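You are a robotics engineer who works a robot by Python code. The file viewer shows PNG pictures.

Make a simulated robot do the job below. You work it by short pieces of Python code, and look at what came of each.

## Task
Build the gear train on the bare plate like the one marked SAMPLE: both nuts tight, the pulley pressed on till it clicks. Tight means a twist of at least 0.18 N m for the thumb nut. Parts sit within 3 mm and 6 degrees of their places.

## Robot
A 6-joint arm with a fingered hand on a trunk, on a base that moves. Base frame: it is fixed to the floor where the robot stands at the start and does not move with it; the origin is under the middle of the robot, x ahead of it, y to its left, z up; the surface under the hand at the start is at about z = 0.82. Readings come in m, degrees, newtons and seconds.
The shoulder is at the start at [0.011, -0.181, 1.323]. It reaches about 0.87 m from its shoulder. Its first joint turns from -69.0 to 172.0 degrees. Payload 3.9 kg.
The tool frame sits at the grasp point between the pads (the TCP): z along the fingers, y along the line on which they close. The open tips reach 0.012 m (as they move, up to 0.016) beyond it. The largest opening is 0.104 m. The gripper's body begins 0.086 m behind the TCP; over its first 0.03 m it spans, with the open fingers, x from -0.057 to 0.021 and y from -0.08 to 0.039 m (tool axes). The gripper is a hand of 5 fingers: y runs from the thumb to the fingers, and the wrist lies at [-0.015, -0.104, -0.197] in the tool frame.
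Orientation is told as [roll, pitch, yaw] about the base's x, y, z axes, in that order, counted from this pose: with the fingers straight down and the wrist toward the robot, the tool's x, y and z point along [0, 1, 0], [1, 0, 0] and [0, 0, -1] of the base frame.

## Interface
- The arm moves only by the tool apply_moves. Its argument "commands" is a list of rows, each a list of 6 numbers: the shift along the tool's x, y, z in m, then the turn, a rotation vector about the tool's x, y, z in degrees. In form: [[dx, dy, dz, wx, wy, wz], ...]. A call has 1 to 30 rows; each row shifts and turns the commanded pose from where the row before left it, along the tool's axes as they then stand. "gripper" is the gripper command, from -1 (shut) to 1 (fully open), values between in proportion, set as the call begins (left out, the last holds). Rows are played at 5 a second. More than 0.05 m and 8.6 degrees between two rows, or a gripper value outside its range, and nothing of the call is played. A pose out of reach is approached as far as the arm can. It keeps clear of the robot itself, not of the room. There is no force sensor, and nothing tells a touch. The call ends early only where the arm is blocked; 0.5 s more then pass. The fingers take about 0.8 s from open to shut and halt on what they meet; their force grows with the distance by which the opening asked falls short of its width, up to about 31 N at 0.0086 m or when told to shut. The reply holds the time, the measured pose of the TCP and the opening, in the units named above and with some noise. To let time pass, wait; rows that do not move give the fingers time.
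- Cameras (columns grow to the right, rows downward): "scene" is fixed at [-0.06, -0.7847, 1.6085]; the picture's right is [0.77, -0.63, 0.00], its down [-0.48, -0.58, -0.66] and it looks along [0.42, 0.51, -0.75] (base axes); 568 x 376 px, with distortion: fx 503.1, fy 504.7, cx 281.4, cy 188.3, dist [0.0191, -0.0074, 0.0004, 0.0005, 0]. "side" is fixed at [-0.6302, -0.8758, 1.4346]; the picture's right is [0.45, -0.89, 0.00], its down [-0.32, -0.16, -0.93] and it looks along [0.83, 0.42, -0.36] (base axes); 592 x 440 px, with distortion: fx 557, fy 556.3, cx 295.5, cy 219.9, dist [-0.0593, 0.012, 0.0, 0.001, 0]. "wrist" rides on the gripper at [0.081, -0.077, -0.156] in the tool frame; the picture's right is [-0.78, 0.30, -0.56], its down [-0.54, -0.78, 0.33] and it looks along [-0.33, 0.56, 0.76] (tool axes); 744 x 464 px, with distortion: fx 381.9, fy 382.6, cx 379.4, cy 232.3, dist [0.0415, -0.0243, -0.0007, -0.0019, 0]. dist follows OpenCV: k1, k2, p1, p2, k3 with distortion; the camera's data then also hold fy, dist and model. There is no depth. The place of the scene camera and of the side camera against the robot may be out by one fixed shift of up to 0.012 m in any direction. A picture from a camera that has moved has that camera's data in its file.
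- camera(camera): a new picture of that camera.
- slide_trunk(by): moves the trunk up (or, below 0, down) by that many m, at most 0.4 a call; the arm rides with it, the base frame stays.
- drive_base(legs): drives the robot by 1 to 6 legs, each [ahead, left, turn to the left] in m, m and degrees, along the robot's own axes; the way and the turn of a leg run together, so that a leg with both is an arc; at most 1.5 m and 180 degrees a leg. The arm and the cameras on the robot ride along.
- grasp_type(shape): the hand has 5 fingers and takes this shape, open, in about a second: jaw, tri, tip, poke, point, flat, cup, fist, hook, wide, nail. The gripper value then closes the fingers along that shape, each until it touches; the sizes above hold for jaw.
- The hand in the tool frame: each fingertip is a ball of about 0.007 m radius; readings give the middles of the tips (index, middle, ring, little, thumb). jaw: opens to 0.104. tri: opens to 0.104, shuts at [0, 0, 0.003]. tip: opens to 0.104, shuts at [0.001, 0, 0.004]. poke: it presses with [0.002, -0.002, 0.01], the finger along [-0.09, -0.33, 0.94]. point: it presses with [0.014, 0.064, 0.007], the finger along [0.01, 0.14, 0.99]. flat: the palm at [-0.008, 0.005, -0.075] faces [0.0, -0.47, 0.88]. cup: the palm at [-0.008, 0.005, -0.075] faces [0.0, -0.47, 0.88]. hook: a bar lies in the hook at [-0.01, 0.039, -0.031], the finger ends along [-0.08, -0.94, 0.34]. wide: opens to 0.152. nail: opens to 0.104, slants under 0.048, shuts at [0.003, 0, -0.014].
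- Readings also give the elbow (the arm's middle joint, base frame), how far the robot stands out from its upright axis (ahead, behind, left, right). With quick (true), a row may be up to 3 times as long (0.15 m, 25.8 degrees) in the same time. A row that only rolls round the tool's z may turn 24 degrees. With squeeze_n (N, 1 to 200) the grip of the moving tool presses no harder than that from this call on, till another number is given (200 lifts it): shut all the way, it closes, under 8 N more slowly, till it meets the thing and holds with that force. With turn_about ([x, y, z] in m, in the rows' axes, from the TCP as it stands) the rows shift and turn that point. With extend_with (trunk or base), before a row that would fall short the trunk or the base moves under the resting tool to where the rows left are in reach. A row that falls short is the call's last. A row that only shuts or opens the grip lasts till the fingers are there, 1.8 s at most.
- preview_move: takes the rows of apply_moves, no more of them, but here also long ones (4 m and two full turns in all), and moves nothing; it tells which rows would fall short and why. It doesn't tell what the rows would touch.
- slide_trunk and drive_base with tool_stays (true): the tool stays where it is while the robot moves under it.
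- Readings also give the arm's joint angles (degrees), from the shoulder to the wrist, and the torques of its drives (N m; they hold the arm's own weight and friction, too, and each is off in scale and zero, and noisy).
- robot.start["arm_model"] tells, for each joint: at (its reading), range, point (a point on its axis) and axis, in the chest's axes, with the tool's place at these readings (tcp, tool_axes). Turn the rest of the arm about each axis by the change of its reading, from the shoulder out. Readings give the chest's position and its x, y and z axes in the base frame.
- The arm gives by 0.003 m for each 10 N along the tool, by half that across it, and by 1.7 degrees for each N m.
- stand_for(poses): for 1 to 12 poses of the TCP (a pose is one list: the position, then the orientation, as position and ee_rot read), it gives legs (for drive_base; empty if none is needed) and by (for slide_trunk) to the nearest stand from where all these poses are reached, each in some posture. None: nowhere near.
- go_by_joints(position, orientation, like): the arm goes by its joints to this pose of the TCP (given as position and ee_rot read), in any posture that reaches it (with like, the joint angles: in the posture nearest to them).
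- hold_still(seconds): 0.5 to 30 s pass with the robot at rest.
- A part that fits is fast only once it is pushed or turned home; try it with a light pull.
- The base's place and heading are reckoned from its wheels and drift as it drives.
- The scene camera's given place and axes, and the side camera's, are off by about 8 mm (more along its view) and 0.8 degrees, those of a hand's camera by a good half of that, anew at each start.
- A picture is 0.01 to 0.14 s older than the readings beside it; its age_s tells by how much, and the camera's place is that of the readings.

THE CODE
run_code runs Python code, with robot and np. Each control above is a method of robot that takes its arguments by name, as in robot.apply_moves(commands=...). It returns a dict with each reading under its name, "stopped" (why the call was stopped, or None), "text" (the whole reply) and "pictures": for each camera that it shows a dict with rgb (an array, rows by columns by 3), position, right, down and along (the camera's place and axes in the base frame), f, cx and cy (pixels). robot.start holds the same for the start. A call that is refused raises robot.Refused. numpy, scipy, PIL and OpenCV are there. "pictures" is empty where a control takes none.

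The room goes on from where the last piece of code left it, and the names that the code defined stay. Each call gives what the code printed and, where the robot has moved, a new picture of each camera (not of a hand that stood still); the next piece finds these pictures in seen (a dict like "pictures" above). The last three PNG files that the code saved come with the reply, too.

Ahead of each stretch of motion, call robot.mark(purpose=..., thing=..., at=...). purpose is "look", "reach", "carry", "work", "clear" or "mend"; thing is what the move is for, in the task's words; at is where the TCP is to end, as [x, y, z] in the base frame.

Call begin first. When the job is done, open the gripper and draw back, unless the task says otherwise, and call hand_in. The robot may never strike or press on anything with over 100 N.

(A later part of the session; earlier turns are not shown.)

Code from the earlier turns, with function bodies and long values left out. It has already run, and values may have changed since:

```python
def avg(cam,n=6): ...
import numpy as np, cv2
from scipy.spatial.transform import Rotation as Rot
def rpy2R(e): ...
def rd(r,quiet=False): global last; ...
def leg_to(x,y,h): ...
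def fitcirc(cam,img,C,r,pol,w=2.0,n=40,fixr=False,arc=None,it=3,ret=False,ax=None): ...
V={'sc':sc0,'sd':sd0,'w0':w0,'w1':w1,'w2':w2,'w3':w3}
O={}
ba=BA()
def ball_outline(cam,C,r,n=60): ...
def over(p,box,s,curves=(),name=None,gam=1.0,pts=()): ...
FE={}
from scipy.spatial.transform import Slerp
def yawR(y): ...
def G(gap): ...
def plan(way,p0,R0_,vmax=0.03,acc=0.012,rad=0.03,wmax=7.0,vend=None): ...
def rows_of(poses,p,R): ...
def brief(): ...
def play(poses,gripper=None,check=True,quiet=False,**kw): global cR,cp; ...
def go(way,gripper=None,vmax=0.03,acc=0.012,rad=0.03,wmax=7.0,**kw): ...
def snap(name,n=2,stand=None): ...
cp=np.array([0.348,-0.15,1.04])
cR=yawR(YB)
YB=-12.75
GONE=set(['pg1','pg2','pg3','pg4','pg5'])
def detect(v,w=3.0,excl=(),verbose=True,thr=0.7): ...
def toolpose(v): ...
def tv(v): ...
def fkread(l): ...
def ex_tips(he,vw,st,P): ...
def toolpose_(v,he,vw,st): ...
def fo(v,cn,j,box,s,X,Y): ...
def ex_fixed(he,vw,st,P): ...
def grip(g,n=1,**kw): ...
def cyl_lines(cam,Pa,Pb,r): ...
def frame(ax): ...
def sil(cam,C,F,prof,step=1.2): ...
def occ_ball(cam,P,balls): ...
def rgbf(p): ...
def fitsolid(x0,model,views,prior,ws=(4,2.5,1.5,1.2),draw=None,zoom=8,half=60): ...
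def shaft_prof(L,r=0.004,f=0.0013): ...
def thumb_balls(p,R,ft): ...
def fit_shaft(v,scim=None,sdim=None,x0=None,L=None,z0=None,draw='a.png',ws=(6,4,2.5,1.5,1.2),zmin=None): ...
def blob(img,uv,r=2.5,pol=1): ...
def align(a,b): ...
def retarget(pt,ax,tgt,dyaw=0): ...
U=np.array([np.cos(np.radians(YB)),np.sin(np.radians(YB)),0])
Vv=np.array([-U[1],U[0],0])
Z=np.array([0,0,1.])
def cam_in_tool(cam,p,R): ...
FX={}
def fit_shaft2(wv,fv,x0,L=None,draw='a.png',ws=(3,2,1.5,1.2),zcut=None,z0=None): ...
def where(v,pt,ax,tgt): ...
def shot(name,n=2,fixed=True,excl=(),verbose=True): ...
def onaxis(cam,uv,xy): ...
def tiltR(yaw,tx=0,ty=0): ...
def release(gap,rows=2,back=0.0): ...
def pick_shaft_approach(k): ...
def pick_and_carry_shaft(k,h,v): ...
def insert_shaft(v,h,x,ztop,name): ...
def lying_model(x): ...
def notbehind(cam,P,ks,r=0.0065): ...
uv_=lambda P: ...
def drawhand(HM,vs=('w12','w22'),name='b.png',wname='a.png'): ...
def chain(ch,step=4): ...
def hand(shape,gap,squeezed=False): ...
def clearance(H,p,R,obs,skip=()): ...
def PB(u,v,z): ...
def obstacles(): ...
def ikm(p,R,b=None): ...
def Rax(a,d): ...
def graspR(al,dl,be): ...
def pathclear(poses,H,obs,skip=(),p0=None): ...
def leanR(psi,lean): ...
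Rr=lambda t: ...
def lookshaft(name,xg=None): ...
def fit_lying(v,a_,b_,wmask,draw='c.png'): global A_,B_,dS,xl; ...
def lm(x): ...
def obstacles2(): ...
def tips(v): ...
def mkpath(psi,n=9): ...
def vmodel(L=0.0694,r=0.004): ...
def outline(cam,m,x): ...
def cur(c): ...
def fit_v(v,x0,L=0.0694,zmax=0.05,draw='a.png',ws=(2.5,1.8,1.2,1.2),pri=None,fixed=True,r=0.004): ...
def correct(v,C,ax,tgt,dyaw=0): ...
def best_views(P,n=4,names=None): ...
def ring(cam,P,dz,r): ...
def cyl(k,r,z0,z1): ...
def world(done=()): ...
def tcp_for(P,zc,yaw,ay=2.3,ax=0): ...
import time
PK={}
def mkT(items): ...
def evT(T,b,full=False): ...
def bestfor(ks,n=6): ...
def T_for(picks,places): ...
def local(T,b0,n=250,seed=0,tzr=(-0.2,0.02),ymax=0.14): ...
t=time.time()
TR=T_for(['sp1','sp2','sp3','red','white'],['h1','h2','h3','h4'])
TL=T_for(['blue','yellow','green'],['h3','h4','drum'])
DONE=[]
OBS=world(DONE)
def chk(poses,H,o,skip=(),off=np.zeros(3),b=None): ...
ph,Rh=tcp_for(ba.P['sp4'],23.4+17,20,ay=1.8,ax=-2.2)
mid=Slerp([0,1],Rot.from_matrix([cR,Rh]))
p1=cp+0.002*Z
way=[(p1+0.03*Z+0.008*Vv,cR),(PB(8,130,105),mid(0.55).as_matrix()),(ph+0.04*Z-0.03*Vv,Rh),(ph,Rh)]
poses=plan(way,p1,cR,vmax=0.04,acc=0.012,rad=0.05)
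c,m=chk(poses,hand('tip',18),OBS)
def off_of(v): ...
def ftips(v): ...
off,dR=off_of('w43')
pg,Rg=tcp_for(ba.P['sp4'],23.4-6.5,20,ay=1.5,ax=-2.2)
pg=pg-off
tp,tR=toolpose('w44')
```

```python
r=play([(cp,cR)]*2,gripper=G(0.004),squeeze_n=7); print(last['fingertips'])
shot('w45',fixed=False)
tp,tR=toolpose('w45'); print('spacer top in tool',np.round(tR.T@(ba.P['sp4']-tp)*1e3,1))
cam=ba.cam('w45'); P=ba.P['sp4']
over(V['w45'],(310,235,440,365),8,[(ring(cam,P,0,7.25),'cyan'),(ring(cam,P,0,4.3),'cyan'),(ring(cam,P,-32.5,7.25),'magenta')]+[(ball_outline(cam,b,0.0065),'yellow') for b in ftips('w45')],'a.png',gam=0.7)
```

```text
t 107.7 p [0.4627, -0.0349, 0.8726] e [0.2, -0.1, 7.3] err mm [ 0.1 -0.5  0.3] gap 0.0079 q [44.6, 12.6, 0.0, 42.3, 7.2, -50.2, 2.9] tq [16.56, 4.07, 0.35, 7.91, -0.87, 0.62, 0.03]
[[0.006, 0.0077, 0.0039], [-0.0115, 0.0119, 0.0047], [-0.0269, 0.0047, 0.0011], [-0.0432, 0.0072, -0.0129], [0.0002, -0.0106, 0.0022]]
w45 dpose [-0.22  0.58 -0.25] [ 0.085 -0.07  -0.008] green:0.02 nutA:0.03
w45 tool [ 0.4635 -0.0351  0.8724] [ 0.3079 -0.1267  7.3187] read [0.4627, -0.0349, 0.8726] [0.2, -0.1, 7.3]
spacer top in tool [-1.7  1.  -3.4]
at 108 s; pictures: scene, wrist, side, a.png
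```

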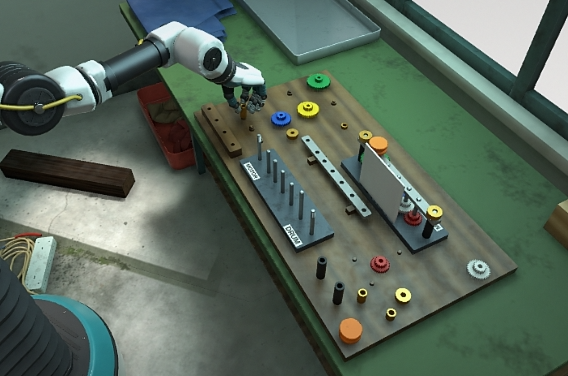

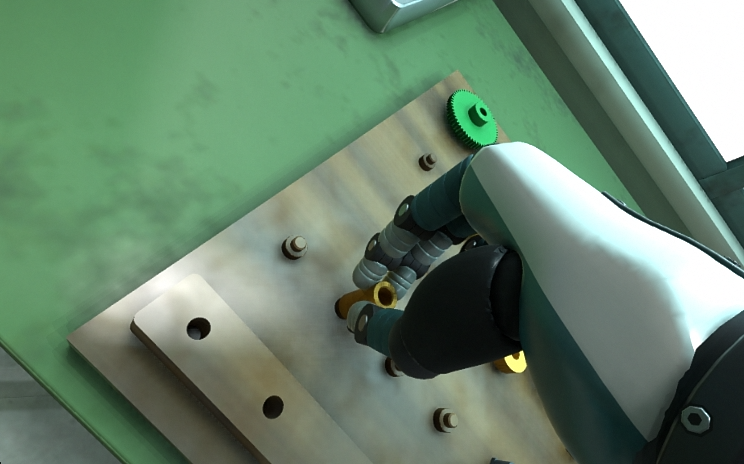

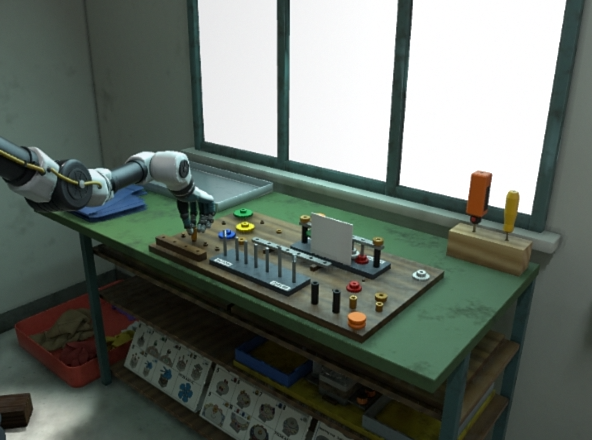

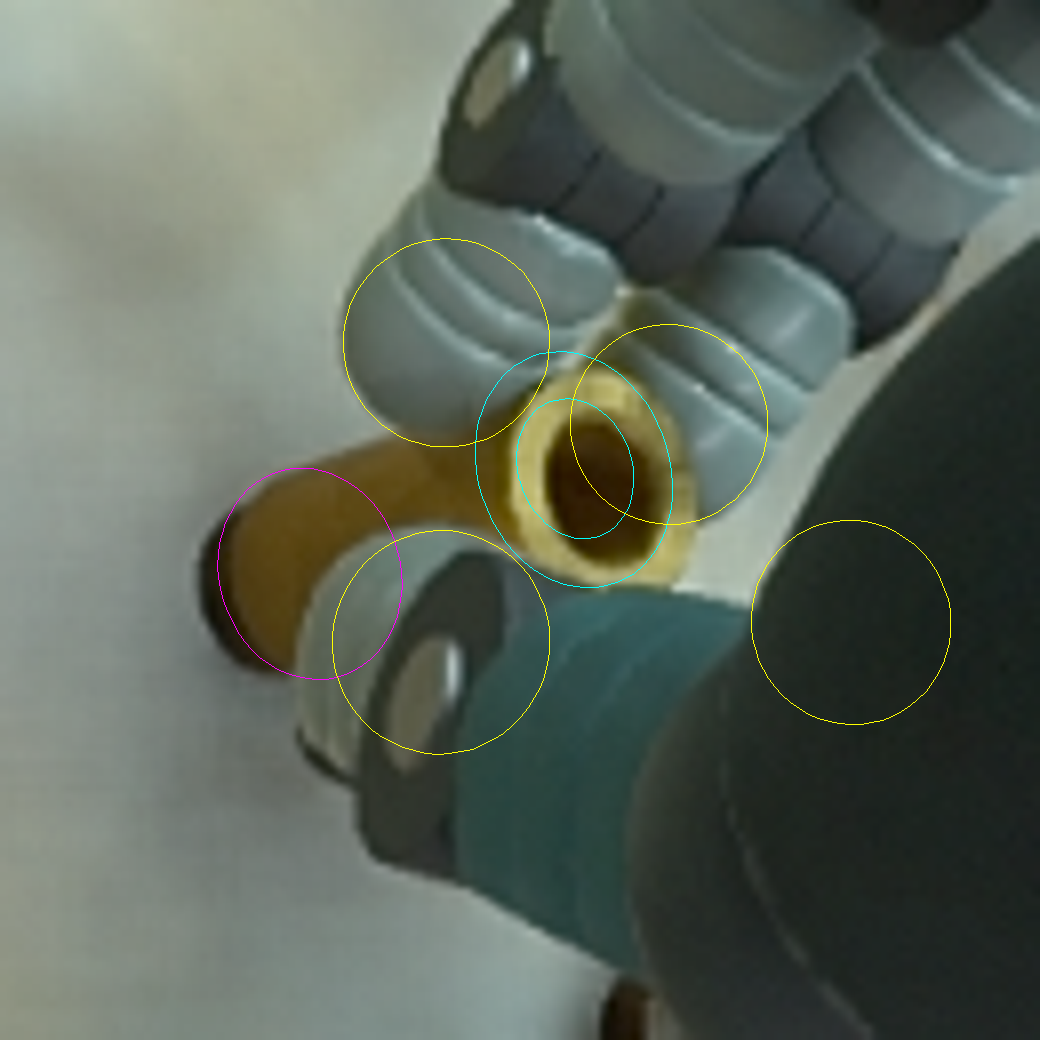

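```python
GONE.add('sp4')
def with_part(H,top_t,L,r):
    H=dict(H); t=np.array(top_t,float); H['part']=chain([tuple(t+[0,0,min(r,L/2)*0.6])+(r,),tuple(t+[0,0,L-min(r,L/2)*0.6])+(r,)]); return H
top_t=np.array([-4,1.5,-3.3]); L=32.5
Rp=yawR(YB+20); pt=PB(*uv_(ba.P['drum'])[:2],76+5+L)-Rp@top_t*1e-3
way=[(cp+0.035*Z,cR),(np.r_[(cp+(pt-cp)*0.27)[:2],pt[2]+0.012],Rp),(pt+0.008*Z+0.03*Vv,Rp),(pt,Rp)]
poses=plan(way,cp,cR,vmax=0.035,acc=0.007,rad=0.04)
c,m=chk(poses[2:-2],with_part(hand('jaw',8,True),top_t,L,7.3),OBS,skip=('sp4',))
print([tuple(uv_(p)) for p,R in poses[:4]])
if c>3 and m>10:
    robot.mark(purpose='carry',thing='long spacer',at=[float(x) for x in pt])
    play(poses); print(last['fingertips']); shot('w46')
```

```text
rows 11 clear (12.6, 'part', 'drum') at 10 ik min 34 at 0
[(np.float64(25.3), np.float64(288.1), np.float64(25.7)), (np.float64(25.3), np.float64(288.0), np.float64(38.6)), (np.float64(24.6), np.float64(280.1), np.float64(56.7)), (np.float64(23.0), np.float64(260.9), np.float64(75.8))]
t 111.4 p [0.3645, -0.3424, 0.9616] e [0.2, -0.2, 7.3] err mm [ 0.2  0.9 -0.9] gap 0.0059 q [14.7, 57.7, 0.0, 71.7, 57.9, -57.1, -4.6] tq [8.81, 15.35, 0.8, 5.05, -0.76, 0.68, 0.0]
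[[0.006, 0.0077, 0.0039], [-0.01, 0.0109, 0.0039], [-0.0274, 0.0042, 0.0018], [-0.0425, 0.0065, -0.0123], [0.0004, -0.0128, 0.0032]]
w46 dpose [-0.06  1.11 -0.59] [ 0.048  0.049 -0.079] b0:0.07 b1:0.03 b2:0.06 b3:0.14 b4:0.05 studM:0.14 studD:0.02 sp1:0.01 red:0.10 nutA:0.17 nutB:0.18
w46 tool [ 0.3645 -0.3425  0.962 ] [ 0.2047 -0.1556  7.3295] read [0.3645, -0.3424, 0.9616] [0.2, -0.2, 7.3]
at 111 s; pictures: scene, wrist, side
```

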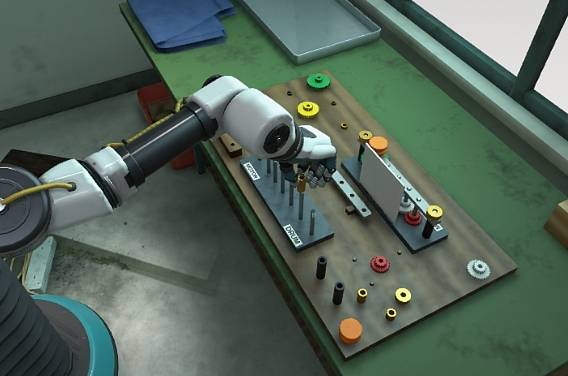

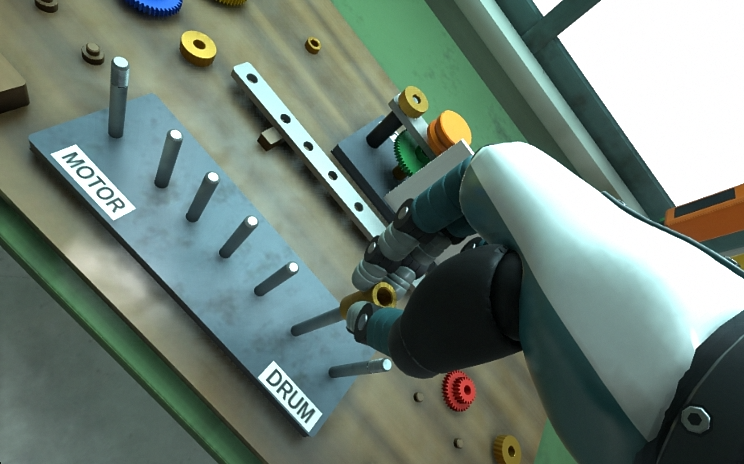

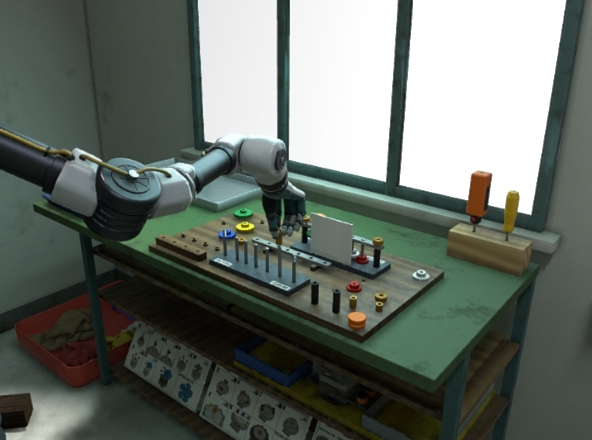

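```python
for i,k in enumerate(('h1','h2','h3','h4')):
    ba.P['t%d'%(i+1)]=ba.P[k]+0.0597*Z; FE['t%d'%(i+1)]=(0.00275,-1)
ba.same.append((2,['t1','t2','t3','t4'],0.0002))
for k,vs in (('t1',['w19','w20','w22','w23','w24','w25','w46']),('t2',['w22','w23','w24','w25','w31','w32','w33','w34','w35','w36','w37','w38','w46']),('t3',['w23','w24','w25','w31','w32','w33','w34','w35','w36','w37','w38','w46']),('t4',['w46'])):
    for v in vs:
        cam=ba.cam(v); uv=cam.proj(ba.P[k])
        if not(10<uv[0]<734 and 10<uv[1]<454): continue
        o=fitcirc(cam,V[v],ba.P[k],0.00275,-1,w=2.0,n=32)
        if o is None: print(k,v,None); continue
        ok=abs(o[1]-0.0029)<0.0006 and o[2]<0.3 and o[3]>15
        print(k,v,np.round(o[0]-uv,2),round(o[1]*1e3,2),round(o[2],2),round(o[3]),ok)
        if ok: O[(k,v)]=o[0]; ba.sig[(k,v)]=0.3
ba.solve(0)
for k in ('t1','t2','t3','t4','drum'): print(k,uv_(ba.P[k]),np.round(ba.sd[k]*1e3,2))
def hand_balls(v,shape='jaw',grow=1.0):
    tp,tR=toolpose(v); f=np.array(V[v]['rd']['fingertips'])*1e3; out=[]
    for i,xm in ((0,10),(1,-9),(2,-28),(3,-46)):
        x,y,z=f[i]; out.append(chain([(x,y,z,6.5),(x+(xm-x)*0.2,y*0.95+9,z-15,7.5),(x+(xm-x)*0.5,y*0.6+23,z-36,8),(xm,25,-75,9)],3))
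    x,y,z=f[4]; out.append(chain([(x+0.5,y,z,8.3),(1,y*0.85-10,-15,9),(3,y*0.5-25,-43,14),(4,-33,-92,16)],3))
    s=np.concatenate(out); return [(tp+tR@a[:3]*1e-3,(a[3]+grow)*1e-3) for a in s]
def tube_prof(L,r,f=0.0005): return [(r-f,0),(r,f),(r,L-f),(r-f,L)]
def fit_tube(v,top_t,L,r=7.25,draw='a.png',sz=0.7,fixed=True,ws=(3,2,1.3,1.2)):
    cam=ba.cam(v); tp,tR=toolpose(v); balls=hand_balls(v); top=tp+tR@np.array(top_t)*1e-3
    o=fitcirc(cam,V[v],top,0.0043,1,w=3,n=32); print('bore',np.round(o[0],2),round(o[1]*1e3,2),round(o[2],2),'on z',uv_(o[4])); uvb=o[0]
    def m(x):
        ax=np.tan(np.radians(x[3]))*U+np.tan(np.radians(x[4]))*Vv+Z
        return PB(x[0],x[1],x[2]),frame(ax),tube_prof(L*1e-3,r*1e-3)
    def pri(x):
        C,F,_=m(x); T=C+F[:,2]*L*1e-3
        return np.r_[np.repeat((cam.proj(T)-uvb)/0.3,6),np.repeat(((tR.T@(T-tp))[2]*1e3-top_t[2])/sz,3),x[3:]/6]
    vs=[(cam,V[v],lambda Lq,P:~occ_ball(cam,P,balls),0.25,1.0)]
    if fixed:
        for c,im in zip((ba.cam('sc'),ba.cam('sd')),FX[v]):
            if (~occ_ball(c,np.array([top-L*1e-3*Z]),balls)).all(): vs.append((c,im,(lambda c:lambda Lq,P:~occ_ball(c,P,balls))(c),0.3,0.5))
    t=uv_(o[4]); x,sd,res=fitsolid([t[0],t[1],t[2]-L,0,0],m,vs,pri,ws=ws,draw=draw,zoom=8,half=45)
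    C,F,_=m(x); print('bottom',np.round(x,2),'+-',np.round(sd,2),'res %.2f'%res,'top in tool',np.round(tR.T@(C+F[:,2]*L*1e-3-tp)*1e3,1))
    return C,F[:,2]
C,ax=fit_tube('w46',[-4,1.5,-3.3],32.5)
```

```text
t1 w19 [-0.05 -0.76] 2.7 0.11 82 True
t1 w20 [ 0.16 -0.81] 2.64 0.11 87 True
t1 w22 [ 0.36 -0.58] 2.61 0.12 86 True
t1 w23 [ 0.3 -0.7] 2.67 0.09 77 True
t1 w24 [ 0.32 -0.71] 2.66 0.09 74 True
t1 w25 [ 0.31 -0.71] 2.66 0.09 74 True
t1 w46 [ 0.43 -0.32] 2.66 0.14 81 True
t2 w22 [0.64 0.08] 2.67 0.09 81 True
t2 w23 [ 0.64 -0.14] 2.68 0.08 83 True
t2 w24 [ 0.55 -0.05] 2.67 0.09 79 True
t2 w25 [ 0.54 -0.05] 2.67 0.1 78 True
t2 w31 [-0.12 -0.68] 2.62 0.15 75 True
t2 w32 [-0.17 -0.74] 2.64 0.23 69 True
t2 w33 [ 0.04 -0.9 ] 2.65 0.12 72 True
t2 w35 [ 0.05 -0.72] 2.63 0.13 71 True
t2 w36 [-0.11 -0.7 ] 2.66 0.17 66 True
t2 w37 [ 0.11 -0.82] 2.67 0.21 67 True
t2 w38 [ 0.16 -0.93] 2.67 0.27 64 True
t2 w46 [0.46 0.24] 2.68 0.1 83 True
t3 w23 [ 0.21 -0.38] 2.69 0.15 80 True
t3 w24 [ 0.16 -0.5 ] 2.69 0.12 77 True
t3 w25 [ 0.13 -0.52] 2.7 0.11 77 True
t3 w31 [-0.34 -0.25] 2.64 0.17 78 True
t3 w32 [-0.58 -0.21] 2.68 0.2 70 True
t3 w33 [-0.52 -0.26] 2.68 0.14 74 True
t3 w34 [-0.61 -0.31] 2.64 0.14 71 True
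t3 w35 [-0.45 -0.19] 2.69 0.18 72 True
t3 w36 [-0.53 -0.11] 2.7 0.2 69 True
t3 w37 [-0.48 -0.09] 2.68 0.16 70 True
t3 w38 [-0.52 -0.21] 2.67 0.2 70 True
t3 w46 [ 0.42 -0.12] 2.65 0.07 88 True
t4 w46 [ 0.49 -0.19] 2.64 0.08 85 True
he [ 2.22   5.14   1.59   0.231  0.094 -0.002] +- [0.15  0.16  0.28  0.029 0.028 0.038]
t1 [-0.4 96.2 59.6] [0.25 0.17 0.32]
t2 [-0.4 66.9 59.6] [0.24 0.17 0.31]
t3 [-0.1 35.  59.6] [0.23 0.18 0.31]
t4 [ 0.3 -0.1 59.6] [0.31 0.27 0.37]
drum [  0.4 -38.2  75.8] [0.21 0.25 0.27]
bore [384.42 296.01] 4.73 0.2 on z [ -0.7 -37.4 113. ]
bottom [ -0.85 -36.98  80.71   0.46  -0.83] +- [0.12 0.05 0.16 0.25 0.17] res 0.37 top in tool [-3.8  0.7 -3.3]
at 111 s; pictures: a.png
```

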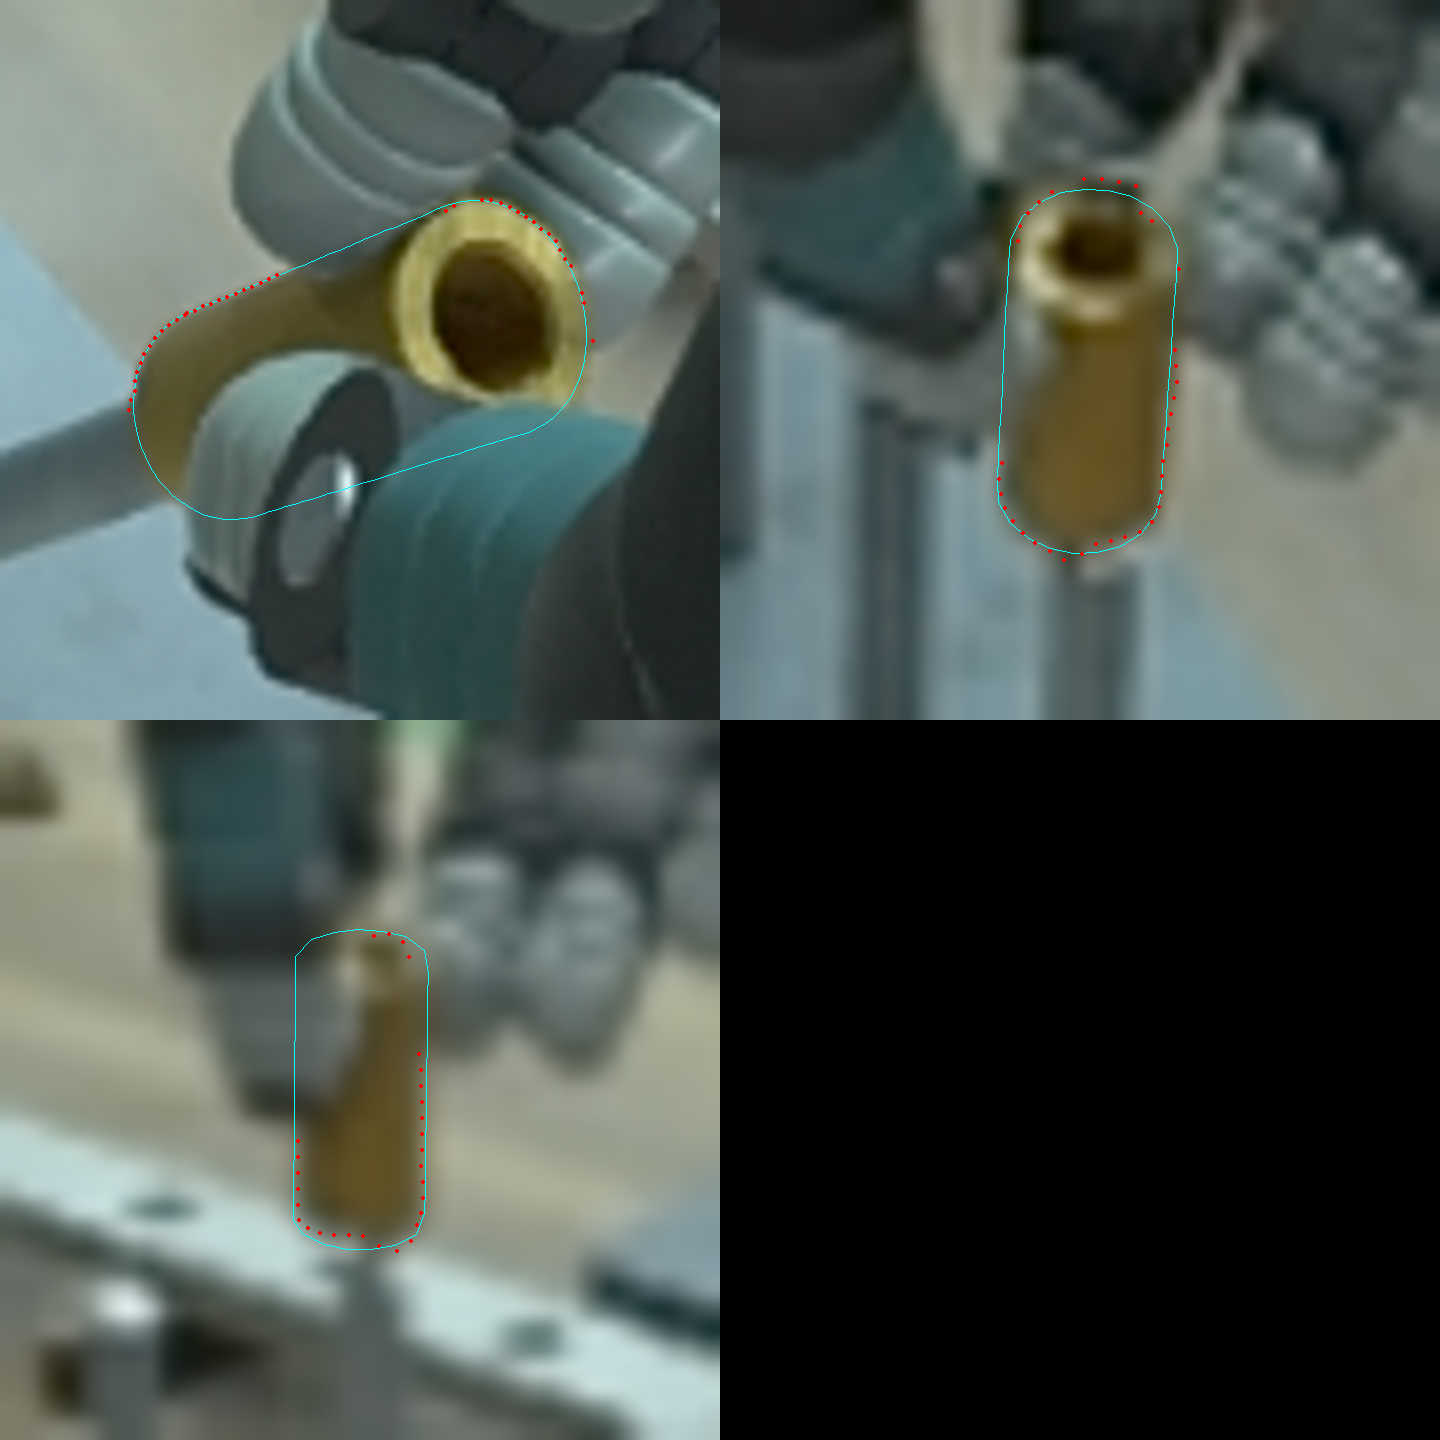

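```python
def bore_px(v,top_t,r=0.0043):
    cam=ba.cam(v); tp,tR=toolpose(v); o=fitcirc(cam,V[v],tp+tR@np.array(top_t)*1e-3,r,1,w=3,n=32); return None if o is None else o[0]
def top_in_tool(v,C,ax,L):
    tp,tR=toolpose(v); return tR.T@(C+ax*L*1e-3-tp)*1e3
tt=top_in_tool('w46',C,ax,32.5); b0=bore_px('w46',tt)
d=uv_(ba.P['drum']); pa,Ra=correct('w46',C,ax,PB(d[0],d[1],78.0))
robot.mark(purpose='carry',thing='long spacer',at=[float(x) for x in pa-0.078*Z])
r=play(plan([(pa,Ra)],cp,cR,vmax=0.003,acc=0.004)+plan([(pa-0.009*Z,Ra)],pa,Ra,vmax=0.003,acc=0.004)); print(last['fingertips'])
shot('w47'); b1=bore_px('w47',tt); print(b0,b1)
over(V['w47'],(310,235,440,365),6,[],'a.png',gam=0.7)
```

```text
t 112.9 p [0.3649, -0.3434, 0.9509] e [-0.8, -0.1, 7.3] err mm [-0.2  1.   0.2] gap 0.0059 q [14.9, 56.3, 0.0, 70.5, 56.0, -56.4, -5.6] tq [9.35, 15.7, 0.02, 4.41, -0.81, 0.69, -0.12]
[[0.006, 0.0077, 0.0039], [-0.01, 0.0109, 0.0039], [-0.0274, 0.0042, 0.0018], [-0.0425, 0.0065, -0.0123], [0.0004, -0.0128, 0.0032]]
w47 dpose [ 0.35  0.89 -0.73] [ 0.04  -0.068  0.125] b0:0.09 b1:0.07 b2:0.12 b3:0.12 b4:0.09 studM:0.03 sp1:0.03 red:0.08 nutA:0.04 nutB:0.25 t1:0.08 t2:0.19 t3:0.09 t4:0.16
w47 tool [ 0.3645 -0.3444  0.9506] [-0.7706 -0.0228  7.3484] read [0.3649, -0.3434, 0.9509] [-0.8, -0.1, 7.3]
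[384.417  296.0189] [384.3033 296.6766]
at 113 s; pictures: scene, wrist, side, a.png
```

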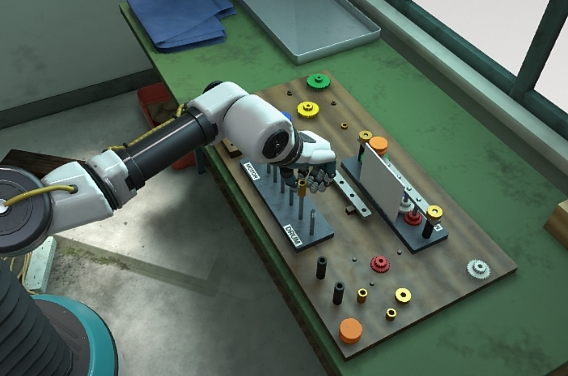

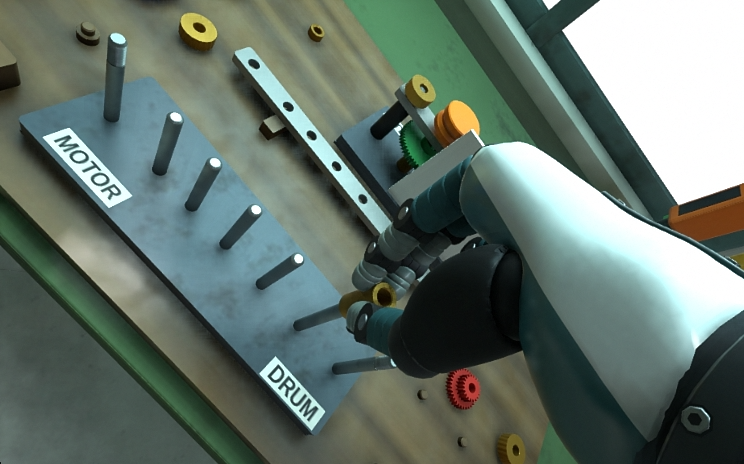

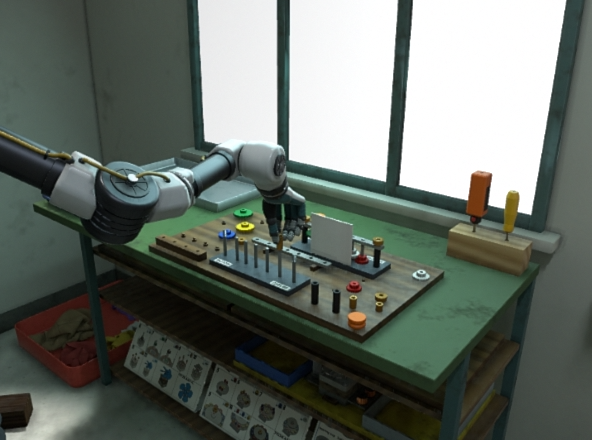

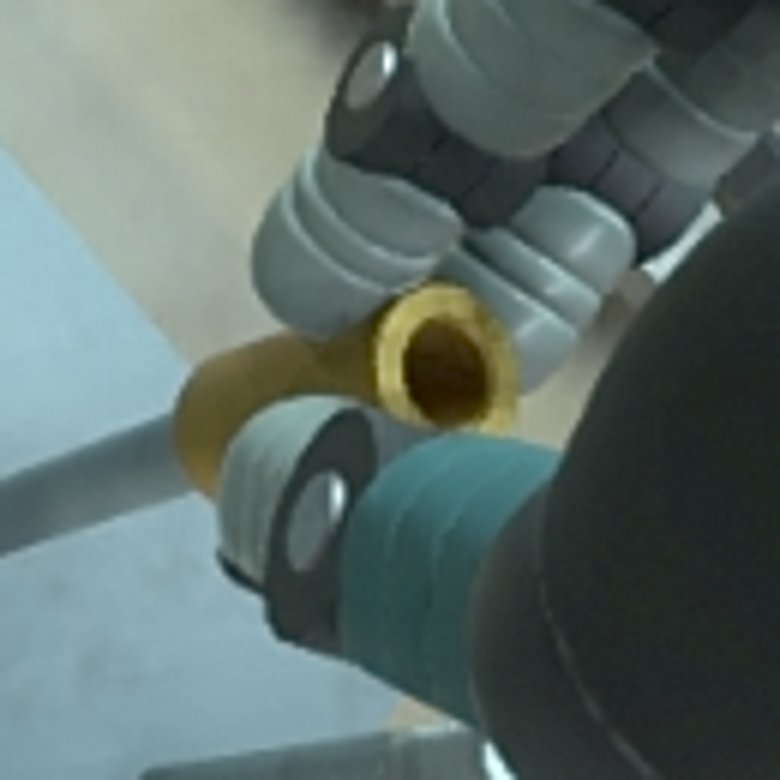

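```python
off,_=off_of('w47'); tp,tR=toolpose('w47'); zb=uv_(tp+tR@(tt*1e-3))[2]-32.5; print('bottom z',zb)
poses=plan([(cp-(zb-0.2)*1e-3*Z,cR)],cp,cR,vmax=0.014,acc=0.005)
c,m=chk(poses,hand('jaw',7,True),OBS,skip=(('index','drum'),('middle','drum'),('thumb','drum')),off=off)
if c>3:
    play(poses); print(last['fingertips']); shot('w48',fixed=False); print(bore_px('w48',tt))
    robot.mark(purpose='clear',thing='long spacer',at=[float(x) for x in cp+0.07*Z])
    play([(cp,cR)]*2,gripper=G(0.020))
    DONE.append('sp4'); OBS=world(DONE)
```

```text
bottom z 69.1
rows 7 clear (13.5, 'little', 'studD') at 4 ik min 35 at 6
t 114.7 p [0.3668, -0.3436, 0.8805] e [-0.8, -0.1, 7.3] err mm [ 1.7  0.8 -1.3] gap 0.0055 q [19.1, 48.7, 0.0, 58.7, 53.2, -50.8, -14.8] tq [9.33, 14.14, -0.3, 5.44, -0.76, 0.71, -0.02]
[[0.006, 0.0077, 0.0039], [-0.01, 0.0109, 0.0039], [-0.0274, 0.0042, 0.0018], [-0.0425, 0.0065, -0.0123], [0.0, -0.012, 0.0031]]
w48 dpose [-0.72 -1.49  0.45] [-0.046 -0.023 -0.11 ] b1:0.04 b2:0.05 b3:0.02 b4:0.07 t2:0.03 t3:0.06 t4:0.08
w48 tool [ 0.3649 -0.3439  0.8819] [-0.7745 -0.0182  7.3443] read [0.3668, -0.3436, 0.8805] [-0.8, -0.1, 7.3]
[384.4269 296.1591]
t 116.0 p [0.3668, -0.3436, 0.8807] e [-0.8, -0.1, 7.3] err mm [ 1.7  0.8 -1.1] gap 0.0191 q [19.1, 48.7, 0.0, 58.7, 53.2, -50.8, -14.7] tq [9.61, 14.76, 0.16, 5.5, -0.54, 0.69, 0.04]
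at 116 s; pictures: scene, wrist, side
```

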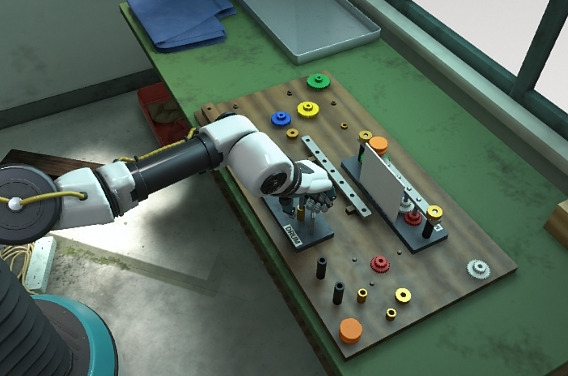

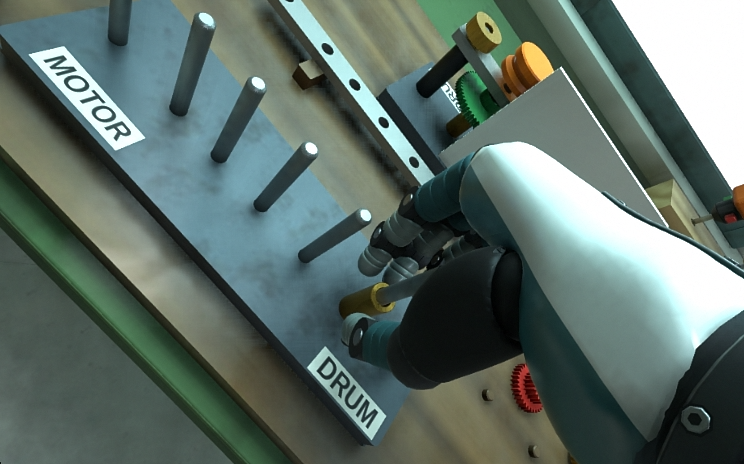

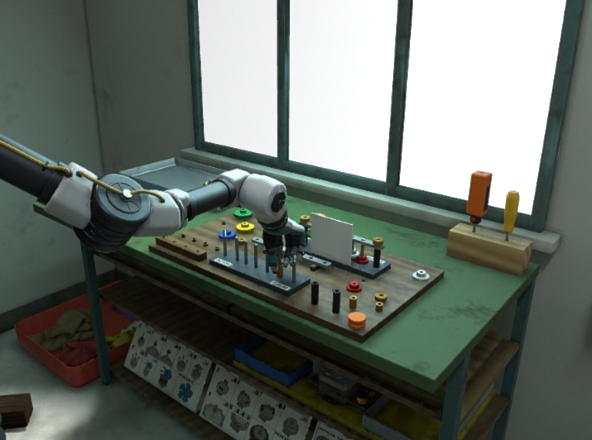

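```python
def table(b,ks,ys=np.arange(-80,91,10)):
    print(b); print('       ',' '.join('%3d'%y for y in ys))
    for k in ks:
        if isinstance(k,tuple): k,z0,z1=k
        else: z0,z1=PK[k][0],PK[k][0]+45
        e=evT(mkT([(k,ba.P[k],z0,z1,list(ys))]),b,True)[k]; print('%-7s'%k,' '.join('%3d'%m for m,y in e))
for b in [(-0.034,-0.015,8.6,0),(-0.122,-0.11,22,0.0),(-0.019,0.14,-1.7,0),(-0.1,0.0,5,0)]:
    table(b,['sp1','sp2','sp3','red','white','blue','yellow',('h1',12,82),('h2',8,82),('h3',10,82),('h4',18,88)])
```

```text
(-0.034, -0.015, 8.6, 0)
        -80 -70 -60 -50 -40 -30 -20 -10   0  10  20  30  40  50  60  70  80  90
sp1     -50 -50   1   7   8  10  12  14  17  20  23  26  29  32  33  13 -50 -50
sp2      26  26  10 -50 -50 -50 -50 -50 -50 -50 -50 -50   1  17  21  17 -50 -50
sp3      18  21 -50 -50 -50 -50 -50 -50 -50 -50 -50 -50 -50 -50 -50  13  21  25
red      15  21  27  34  41  33  24  14   0 -50 -50   4  18  26  30  31  26  16
white   -50 -50 -50 -50  12  15  11 -50 -50 -50 -50 -50 -50 -50 -50 -50 -50 -50
blue    -14 -15 -16 -16 -17 -18 -18 -17 -15 -12  -8  -3   2   7  12  17  20  20
yellow  -50 -50  -7  -7  -7  -6  -5  -3  -1   2   6   9  13  16  19  21  23  23
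h1      -15 -18 -20 -22 -22 -22 -20 -16 -11  -5   3  11  16  17  19  22  25  26
h2      -10 -13 -15 -16 -16 -15 -12  -7  -1   7  15  15  15  17  19  22  26  29
h3       -4  -6  -8  -8  -8  -6  -1   5  12  14  14  15  16  18  20  23  27  31
h4       -2   1   0   1   2   6  12  15  13  13  14 -50 -50 -50 -50   9  22  30
(-0.122, -0.11, 22, 0.0)
        -80 -70 -60 -50 -40 -30 -20 -10   0  10  20  30  40  50  60  70  80  90
sp1     -50 -50 -50 -50 -50 -50 -50  21  25  27  30  29  19 -50 -50 -50 -50 -50
sp2      20  16 -50 -50 -50 -50 -50 -50 -50 -50 -50 -50 -50 -50 -50   5  18  19
sp3      10  19 -50 -50 -50 -50 -50 -50 -50 -50 -50 -50 -50 -50 -50 -50 -50   7
red       9  14  20  27  35  31  20 -50 -50 -50 -50 -50 -50   5  16  24  28  27
white   -50 -50 -50   1  18  23  23  20  13 -50 -50 -50 -50 -50 -50 -50 -50 -50
blue    -50 -50 -50  -2  -2  -1   0   1   3   6   9  12  16  20  23  26  27  29
yellow  -50 -50 -50 -50 -50 -50   8   9  11  13  16  19  22  25  26 -50 -50 -50
h1       -4   0  -3  -5  -7  -7  -7  -5  -2   2   7  13  19  25  27  29  32  30
h2       -5   0   0  -2  -3  -3  -2   0   3   8  13  19  23  24  25  28  31  35
h3       -6  -1   4   2   2   2   4   6  10  15  21  21  21  22  24  27  31  34
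h4       -8  -3   2   7   8   9  11  15  20  19  18  19  20  16  14  19  25  31
(-0.019, 0.14, -1.7, 0)
        -80 -70 -60 -50 -40 -30 -20 -10   0  10  20  30  40  50  60  70  80  90
sp1     -50 -50 -50 -50  16  18  20  23  25  28  31  20 -50 -50 -50 -50 -50 -50
sp2      25  32  35  36  34  30  25  17 -50 -50 -50 -50 -50 -50 -50 -50 -50 -50
sp3      34  41  44  40  35  31  28  26  27  28  21 -50 -50 -50 -50 -50 -50 -50
red      36  41  45  49  49  47  42  38  32  24   2 -50 -50 -50 -50 -50 -50 -50
white   -50 -50 -50 -50 -50 -50 -50 -50 -50 -50 -50 -50 -50 -50 -50 -50 -50 -50
blue     -5  -6  -6  -5  -5  -4  -3  -1   3   7  11  16  21  26  29  25  21  17
yellow  -50   0   0   1   2   3   5   8  11  15  18  21  24  26  28  17 -50 -50
h1        6   4   4   5   7   9  14  19  24  24  25  27  29  32  36  35  27  18
h2        7  11  11  12  14  17  22  25  25  25  26  28  31  35  39  37  28  19
h3        7  11  15  20  23  26  27  26  26  27  29  31  32  35  39  39  29  19
h4        6  11  15  20  26  29  28  28  24  18  14  16  22  28  34  38  29  19
(-0.1, 0.0, 5, 0)
        -80 -70 -60 -50 -40 -30 -20 -10   0  10  20  30  40  50  60  70  80  90
sp1     -50 -50 -50 -50 -50 -50 -50 -50 -50 -50 -50 -50 -50 -50 -50 -50 -50 -50
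sp2      28  33  39  45  48  44  39  36  33  33  32  29  19 -50 -50 -50 -50 -50
sp3      19  24  30  37  45  39  33  26  22  21  24  28  30  32  28  18 -50 -50
red      25  29  33  37  42  47  52  57  53  49  45  40  33  23 -50 -50 -50 -50
white   -50 -50 -50 -50 -50 -50 -50 -50 -50 -50 -50 -50 -50 -50 -50 -50 -50 -50
blue    -50 -50 -12 -12 -12 -11 -10  -9  -6  -4   0   3   7  10  13  16  17  13
yellow  -50 -50 -50 -50 -50 -50  -3  -1   1   3   6   9  12   5 -50 -50 -50 -50
h1       -4  -6  -8 -10 -10 -10  -8  -5  -1   4   9  15  21  27  28  25  20  15
h2        0  -2  -4  -5  -5  -4  -2   1   5  11  16  22  28  33  31  28  23  17
h3        5   3   2   1   1   3   5   9  14  19  25  30  31  34  36  31  25  19
h4        4   9   8   8   9  11  14  19  24  28  28  29  31  34  38  35  28  20
at 116 s; pictures: none, as the robot has not moved
```

```python
def pick_clear(k,done,zc,g,ys=np.arange(-90,91,10)):
    o=world(done); out=[]
    for y in ys:
        p,R=tcp_for(ba.P[k],zc,y,ax=-3)
        out.append(min(clearance(hand('jaw',g),p+dz*Z,R,o,skip=('board','bench',k,k+'P'))[0][0] for dz in (0,0.02)))
    print('%-6s'%k,' '.join('%3d'%min(c,99) for c in out))
print('yaw   ',' '.join('%3d'%y for y in np.arange(-90,91,10)))
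pick_clear('sp3',['sp4'],4,22); pick_clear('sp2',['sp4','sp3'],-4,22); pick_clear('red',['sp4','sp3','sp2'],-1.5,30)
TM=mkT([('sp3',ba.P['sp3'],4,90,[30]),('sp2',ba.P['sp2'],-4,60,[10,20]),('red',ba.P['red'],-1,60,[20]),('h1',ba.P['h1'],12,82,[25]),('h3',ba.P['h3'],10,82,[20]),('h4',ba.P['h4'],18,88,[20])])
for b0 in [(-0.1,0,5,0),(-0.1,0.06,4,0)]: print(local(TM,b0,200,tzr=(0,0)))
```

```text
yaw    -90 -80 -70 -60 -50 -40 -30 -20 -10   0  10  20  30  40  50  60  70  80  90
sp3     11  11  11  11   5   0  -4  -7  -7  -4   0   6  11  16  16  16  18  16  12
sp2     13  17  19  16  13   9   7   4   3   2   3   4   4   3   3   0  -3  -5  -4
red     27  26  23  20  19  17  16  17  20  26  29  28  28  24  22  21  17  17  19
(array([-0.15 ,  0.015,  8.217,  0.   ]), np.float64(25.6), {'sp3': (25, 30), 'sp2': (28, 10), 'red': (31, 20), 'h1': (25, 25), 'h3': (36, 20), 'h4': (37, 20)})
(array([-0.11 ,  0.044,  4.238,  0.   ]), np.float64(24.6), {'sp3': (26, 30), 'sp2': (26, 10), 'red': (32, 20), 'h1': (24, 25), 'h3': (33, 20), 'h4': (33, 20)})
at 116 s; pictures: none, as the robot has not moved
```

```python
def ride(b1,p,R,n=10):
    x0,y0,h0=last['robot x, y, heading']; out=[]
    for t in np.linspace(0,1,n):
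        Rz=Rax(Z,(b1[2]-h0)*t); c=np.array([x0+(b1[0]-x0)*t,y0+(b1[1]-y0)*t,0]); out.append((c+Rz@(p-np.array([x0,y0,0])),Rz@R))
    return out
def resync():
    global cp,cR
    cp=np.array(last['position'],float); cR=rpy2R(last['ee_rot'])
M=(-0.13,0.03,6.5); pu=cp+0.068*Z
rp=ride(M,pu,cR); print([tuple(uv_(p)) for p,R in rp[::3]]); print(min(clearance(hand('jaw',20),p,R,OBS)[0] for p,R in rp)); print(leg_to(*M))
robot.mark(purpose='clear',thing='long spacer',at=[float(x) for x in pu])
go([(pu,cR)],vmax=0.025,acc=0.012)
robot.mark(purpose='reach',thing='third spacer',at=[float(x) for x in rp[-1][0]])
r=rd(robot.drive_base(legs=[leg_to(*M)]),True); print(r['stopped'],r['text'].split('\n')[-1],last['robot x, y, heading'],last['position'],last['ee_rot'])
resync(); STAND='s3'; snap('w49'); FX['w49']=(avg('scene',3),avg('side',3))
```

```text
[(np.float64(-1.5), np.float64(-35.6), np.float64(97.5)), (np.float64(29.1), np.float64(-100.9), np.float64(97.5)), (np.float64(56.2), np.float64(-164.6), np.float64(97.5)), (np.float64(80.0), np.float64(-226.3), np.float64(97.5))]
(15.719395569883224, 'middle', 'drum')
[0.12625227972470407, -0.10970262687044459, -12.100000000000001]
t 117.4 p [0.3646, -0.3453, 0.9501] e [-0.8, -0.1, 7.3] err mm [-0.5 -0.9  0.3] gap 0.0191 q [15.0, 56.2, 0.0, 70.3, 55.9, -56.3, -5.8] tq [9.69, 16.2, 0.48, 4.69, -0.64, 0.66, -0.12]
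None chest axes: [[0.9932, 0.116, -0.004], [-0.116, 0.9932, 0.0047], [0.0045, -0.0042, 1.0]] [-0.1273, 0.0347, 6.9] [0.4033, -0.5469, 0.9502] [-0.9, -0.2, -5.0]
at 120 s; pictures: scene, wrist, side
```

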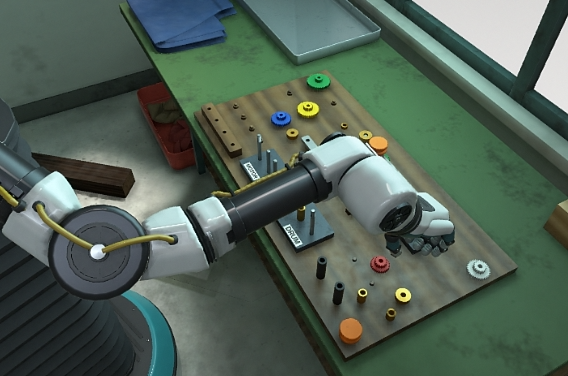

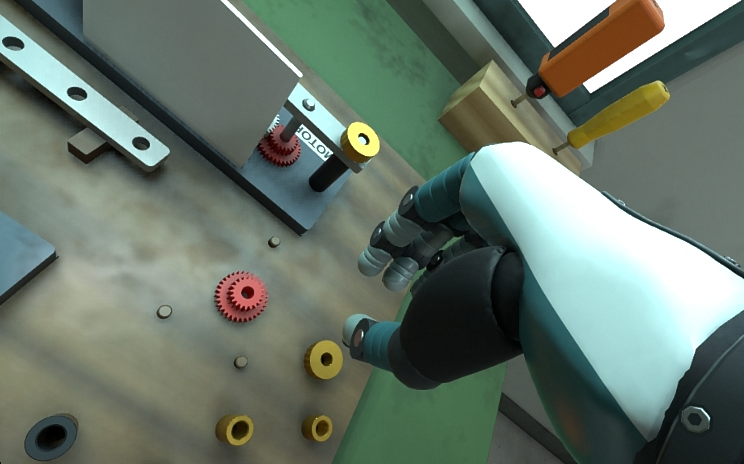

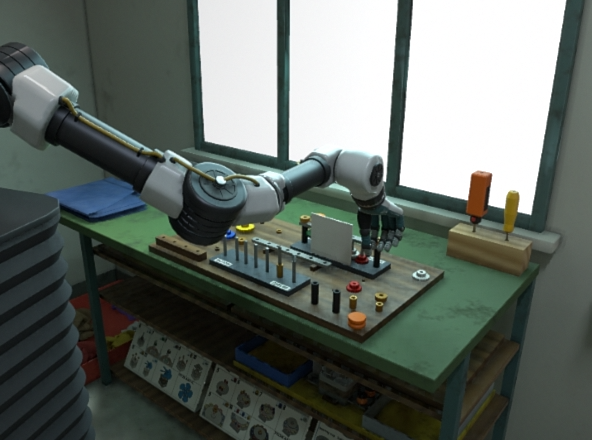

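```python
def register(v,man):
    for k,uv in man.items(): O[(k,v)]=np.array(uv,float); ba.sig[(k,v)]=1.5
    ba.solve(0); detect(v); ba.solve(0); s=ba.st[ba.stand[v]]; print('stand',np.round(s[:3]*1e3,1),np.round(np.degrees(s[3:]),2)); tv(v)
register('w49',{'b4':(13,43),'b5':(76,93),'b6':(142,143),'red':(247,292),'nutB':(327,359),'sp3':(238,429),'sp2':(319,428),'slA':(50,437)})
zp=float(np.mean([ba.P[k][2] for k in ['h1','h2','h3','h4']]))
for k in ['red','white','sp2','sp3','slA','slB','nutB']: print(k,uv_(ba.P[k]),np.round(ba.sd[k]*1e3,2))
print({k:(np.round(ba.cam('w49').proj(ba.P[k])-uv,2),round(ba.sig[(k,vv)],2)) for (k,vv),uv in O.items() if vv=='w49'})
over(V['w49'],(220,80,400,220),7,[],'a.png',gam=0.7)
```

```text
he [ 2.2    5.15   1.57   0.231  0.098 -0.006] +- [0.14  0.15  0.27  0.027 0.027 0.037]
w49 dpose [ 0.17  0.32 -0.51] [-0.02   0.174 -0.122] b4:0.08 b5:0.05 b6:0.14 red:0.22 nutB:0.01 slA:0.15
he [ 2.2    5.15   1.58   0.233  0.098 -0.007] +- [0.14  0.15  0.27  0.027 0.027 0.037]
stand [ 0.8 -0.3 -0.2] [0.01 0.   0.13]
w49 tool [ 0.4048 -0.5471  0.9499] [-0.7142  0.0149 -4.8426] read [0.4033, -0.5469, 0.9502] [-0.9, -0.2, -5.0]
red [  80.3 -186.2    1.4] [0.26 0.36 0.29]
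white [ 227.4 -273.5    1.2] [0.53 0.72 0.39]
sp2 [  39.  -276.6    1.1] [0.32 0.81 0.47]
sp3 [  14.1 -228.1    9.3] [0.29 0.78 0.5 ]
slA [ -23.7 -156.6   34.4] [0.21 0.36 0.29]
slB [ -23.2 -211.6   34.5] [0.23 0.54 0.33]
nutB [  76.7 -257.7   -1.6] [0.28 0.44 0.29]
{'b4': (array([-0.03, -0.03]), 0.2), 'b5': (array([-0.02,  0.01]), 0.19), 'b6': (array([-0.01,  0.11]), 0.19), 'red': (array([0.02, 0.1 ]), 0.22), 'nutB': (array([0.02, 0.01]), 0.24), 'slA': (array([ 0.  , -0.12]), 0.22)}
at 120 s; pictures: a.png
```

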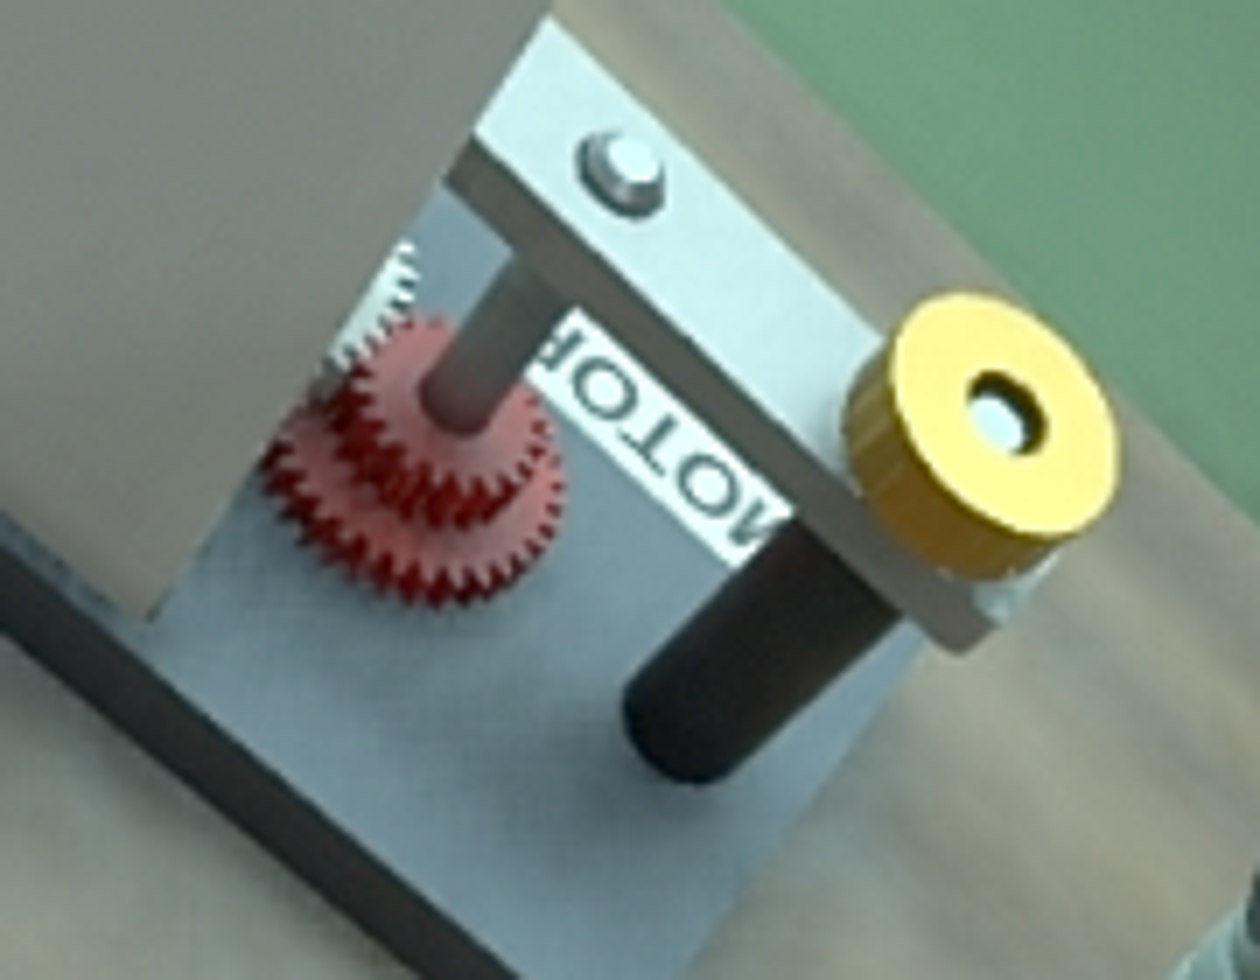

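```python
def obs(k,v,uv=None,r=None,pol=None,w=2.0,sig=0.3,z=None):
    cam=ba.cam(v); r=r or FE[k][0]; pol=FE[k][1] if pol is None else pol
    C=ba.P[k] if uv is None else cam.onz(np.array(uv,float),ba.P[k][2] if z is None else zp+z*1e-3)
    o=fitcirc(cam,V[v],C,r,pol,w=w,n=32)
    if o is None: print(k,v,'none'); return
    print(k,v,np.round(o[0],2),'d',np.round(o[0]-cam.proj(C),2),'r %.2f rms %.2f s %.0f'%(o[1]*1e3,o[2],o[3]),uv_(o[4]))
    O[(k,v)]=o[0]; ba.sig[(k,v)]=sig
    if k not in ba.P: ba.P[k]=o[4]
    return o
obs('sp3','w49',(238,429)); obs('sp2','w49',(319,428))
for k,a,b in (('pg6',(274,241),(261,102.5)),('pg7',(164,311),(327,133)),('pg8',(241,361),(355,91))):
    FE[k]=(0.0035,-1); obs(k,'w49',a,z=-10); obs(k,'w38',b,z=-10,w=1.5,sig=0.6)
ba.solve(0)
for k in ['sp2','sp3','pg6','pg7','pg8']: print(k,uv_(ba.P[k]),np.round(ba.sd[k]*1e3,2))
cam=ba.cam('w49')
over(V['w49'],(140,260,360,464),6,[(ring(cam,ba.P[k],0,r),'cyan') for k,r in (('sp2',7.25),('sp2',4.5),('sp3',7.25),('sp3',4.5),('pg7',3.7),('pg8',3.7),('red',10.5),('nutB',13))]+[(ring(cam,ba.P['sp2'],-16.4,7.25),'magenta'),(ring(cam,ba.P['sp3'],-24.6,7.25),'magenta'),(ring(cam,ba.P['red'],-10,16),'magenta')],'a.png',gam=0.7)
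```

```text
sp3 w49 [239.84 429.59] d [1.84 0.59] r 4.71 rms 0.29 s 41 [  14.  -228.2    9.3]
sp2 w49 [321.79 427.56] d [ 2.79 -0.44] r 4.54 rms 0.28 s 34 [  39.  -276.6    1.1]
pg6 w49 [275.09 240.27] d [ 1.09 -0.73] r 2.89 rms 0.08 s 38 [ 127.6 -180.3  -10. ]
pg6 w38 none
pg7 w49 [164.57 310.66] d [ 0.57 -0.34] r 2.97 rms 0.08 s 49 [  46.6 -155.9  -10. ]
pg7 w38 none
pg8 w49 [241.12 361.09] d [0.12 0.09] r 3.07 rms 0.35 s 26 [  47.  -210.9  -10. ]
pg8 w38 none
he [ 2.2    5.15   1.58   0.233  0.099 -0.007] +- [0.14  0.15  0.27  0.027 0.027 0.037]
sp2 [  39.  -276.6    1.1] [0.29 0.52 0.38]
sp3 [  14.  -228.2    9.3] [0.26 0.44 0.36]
Traceback (most recent call last):
  File "code109", line 14, in <module>
    for k in ['sp2','sp3','pg6','pg7','pg8']: print(k,uv_(ba.P[k]),np.round(ba.sd[k]*1e3,2))
                                                                            ~~~~~^^^
KeyError: 'pg6'
at 120 s; pictures: none, as the robot has not moved
```

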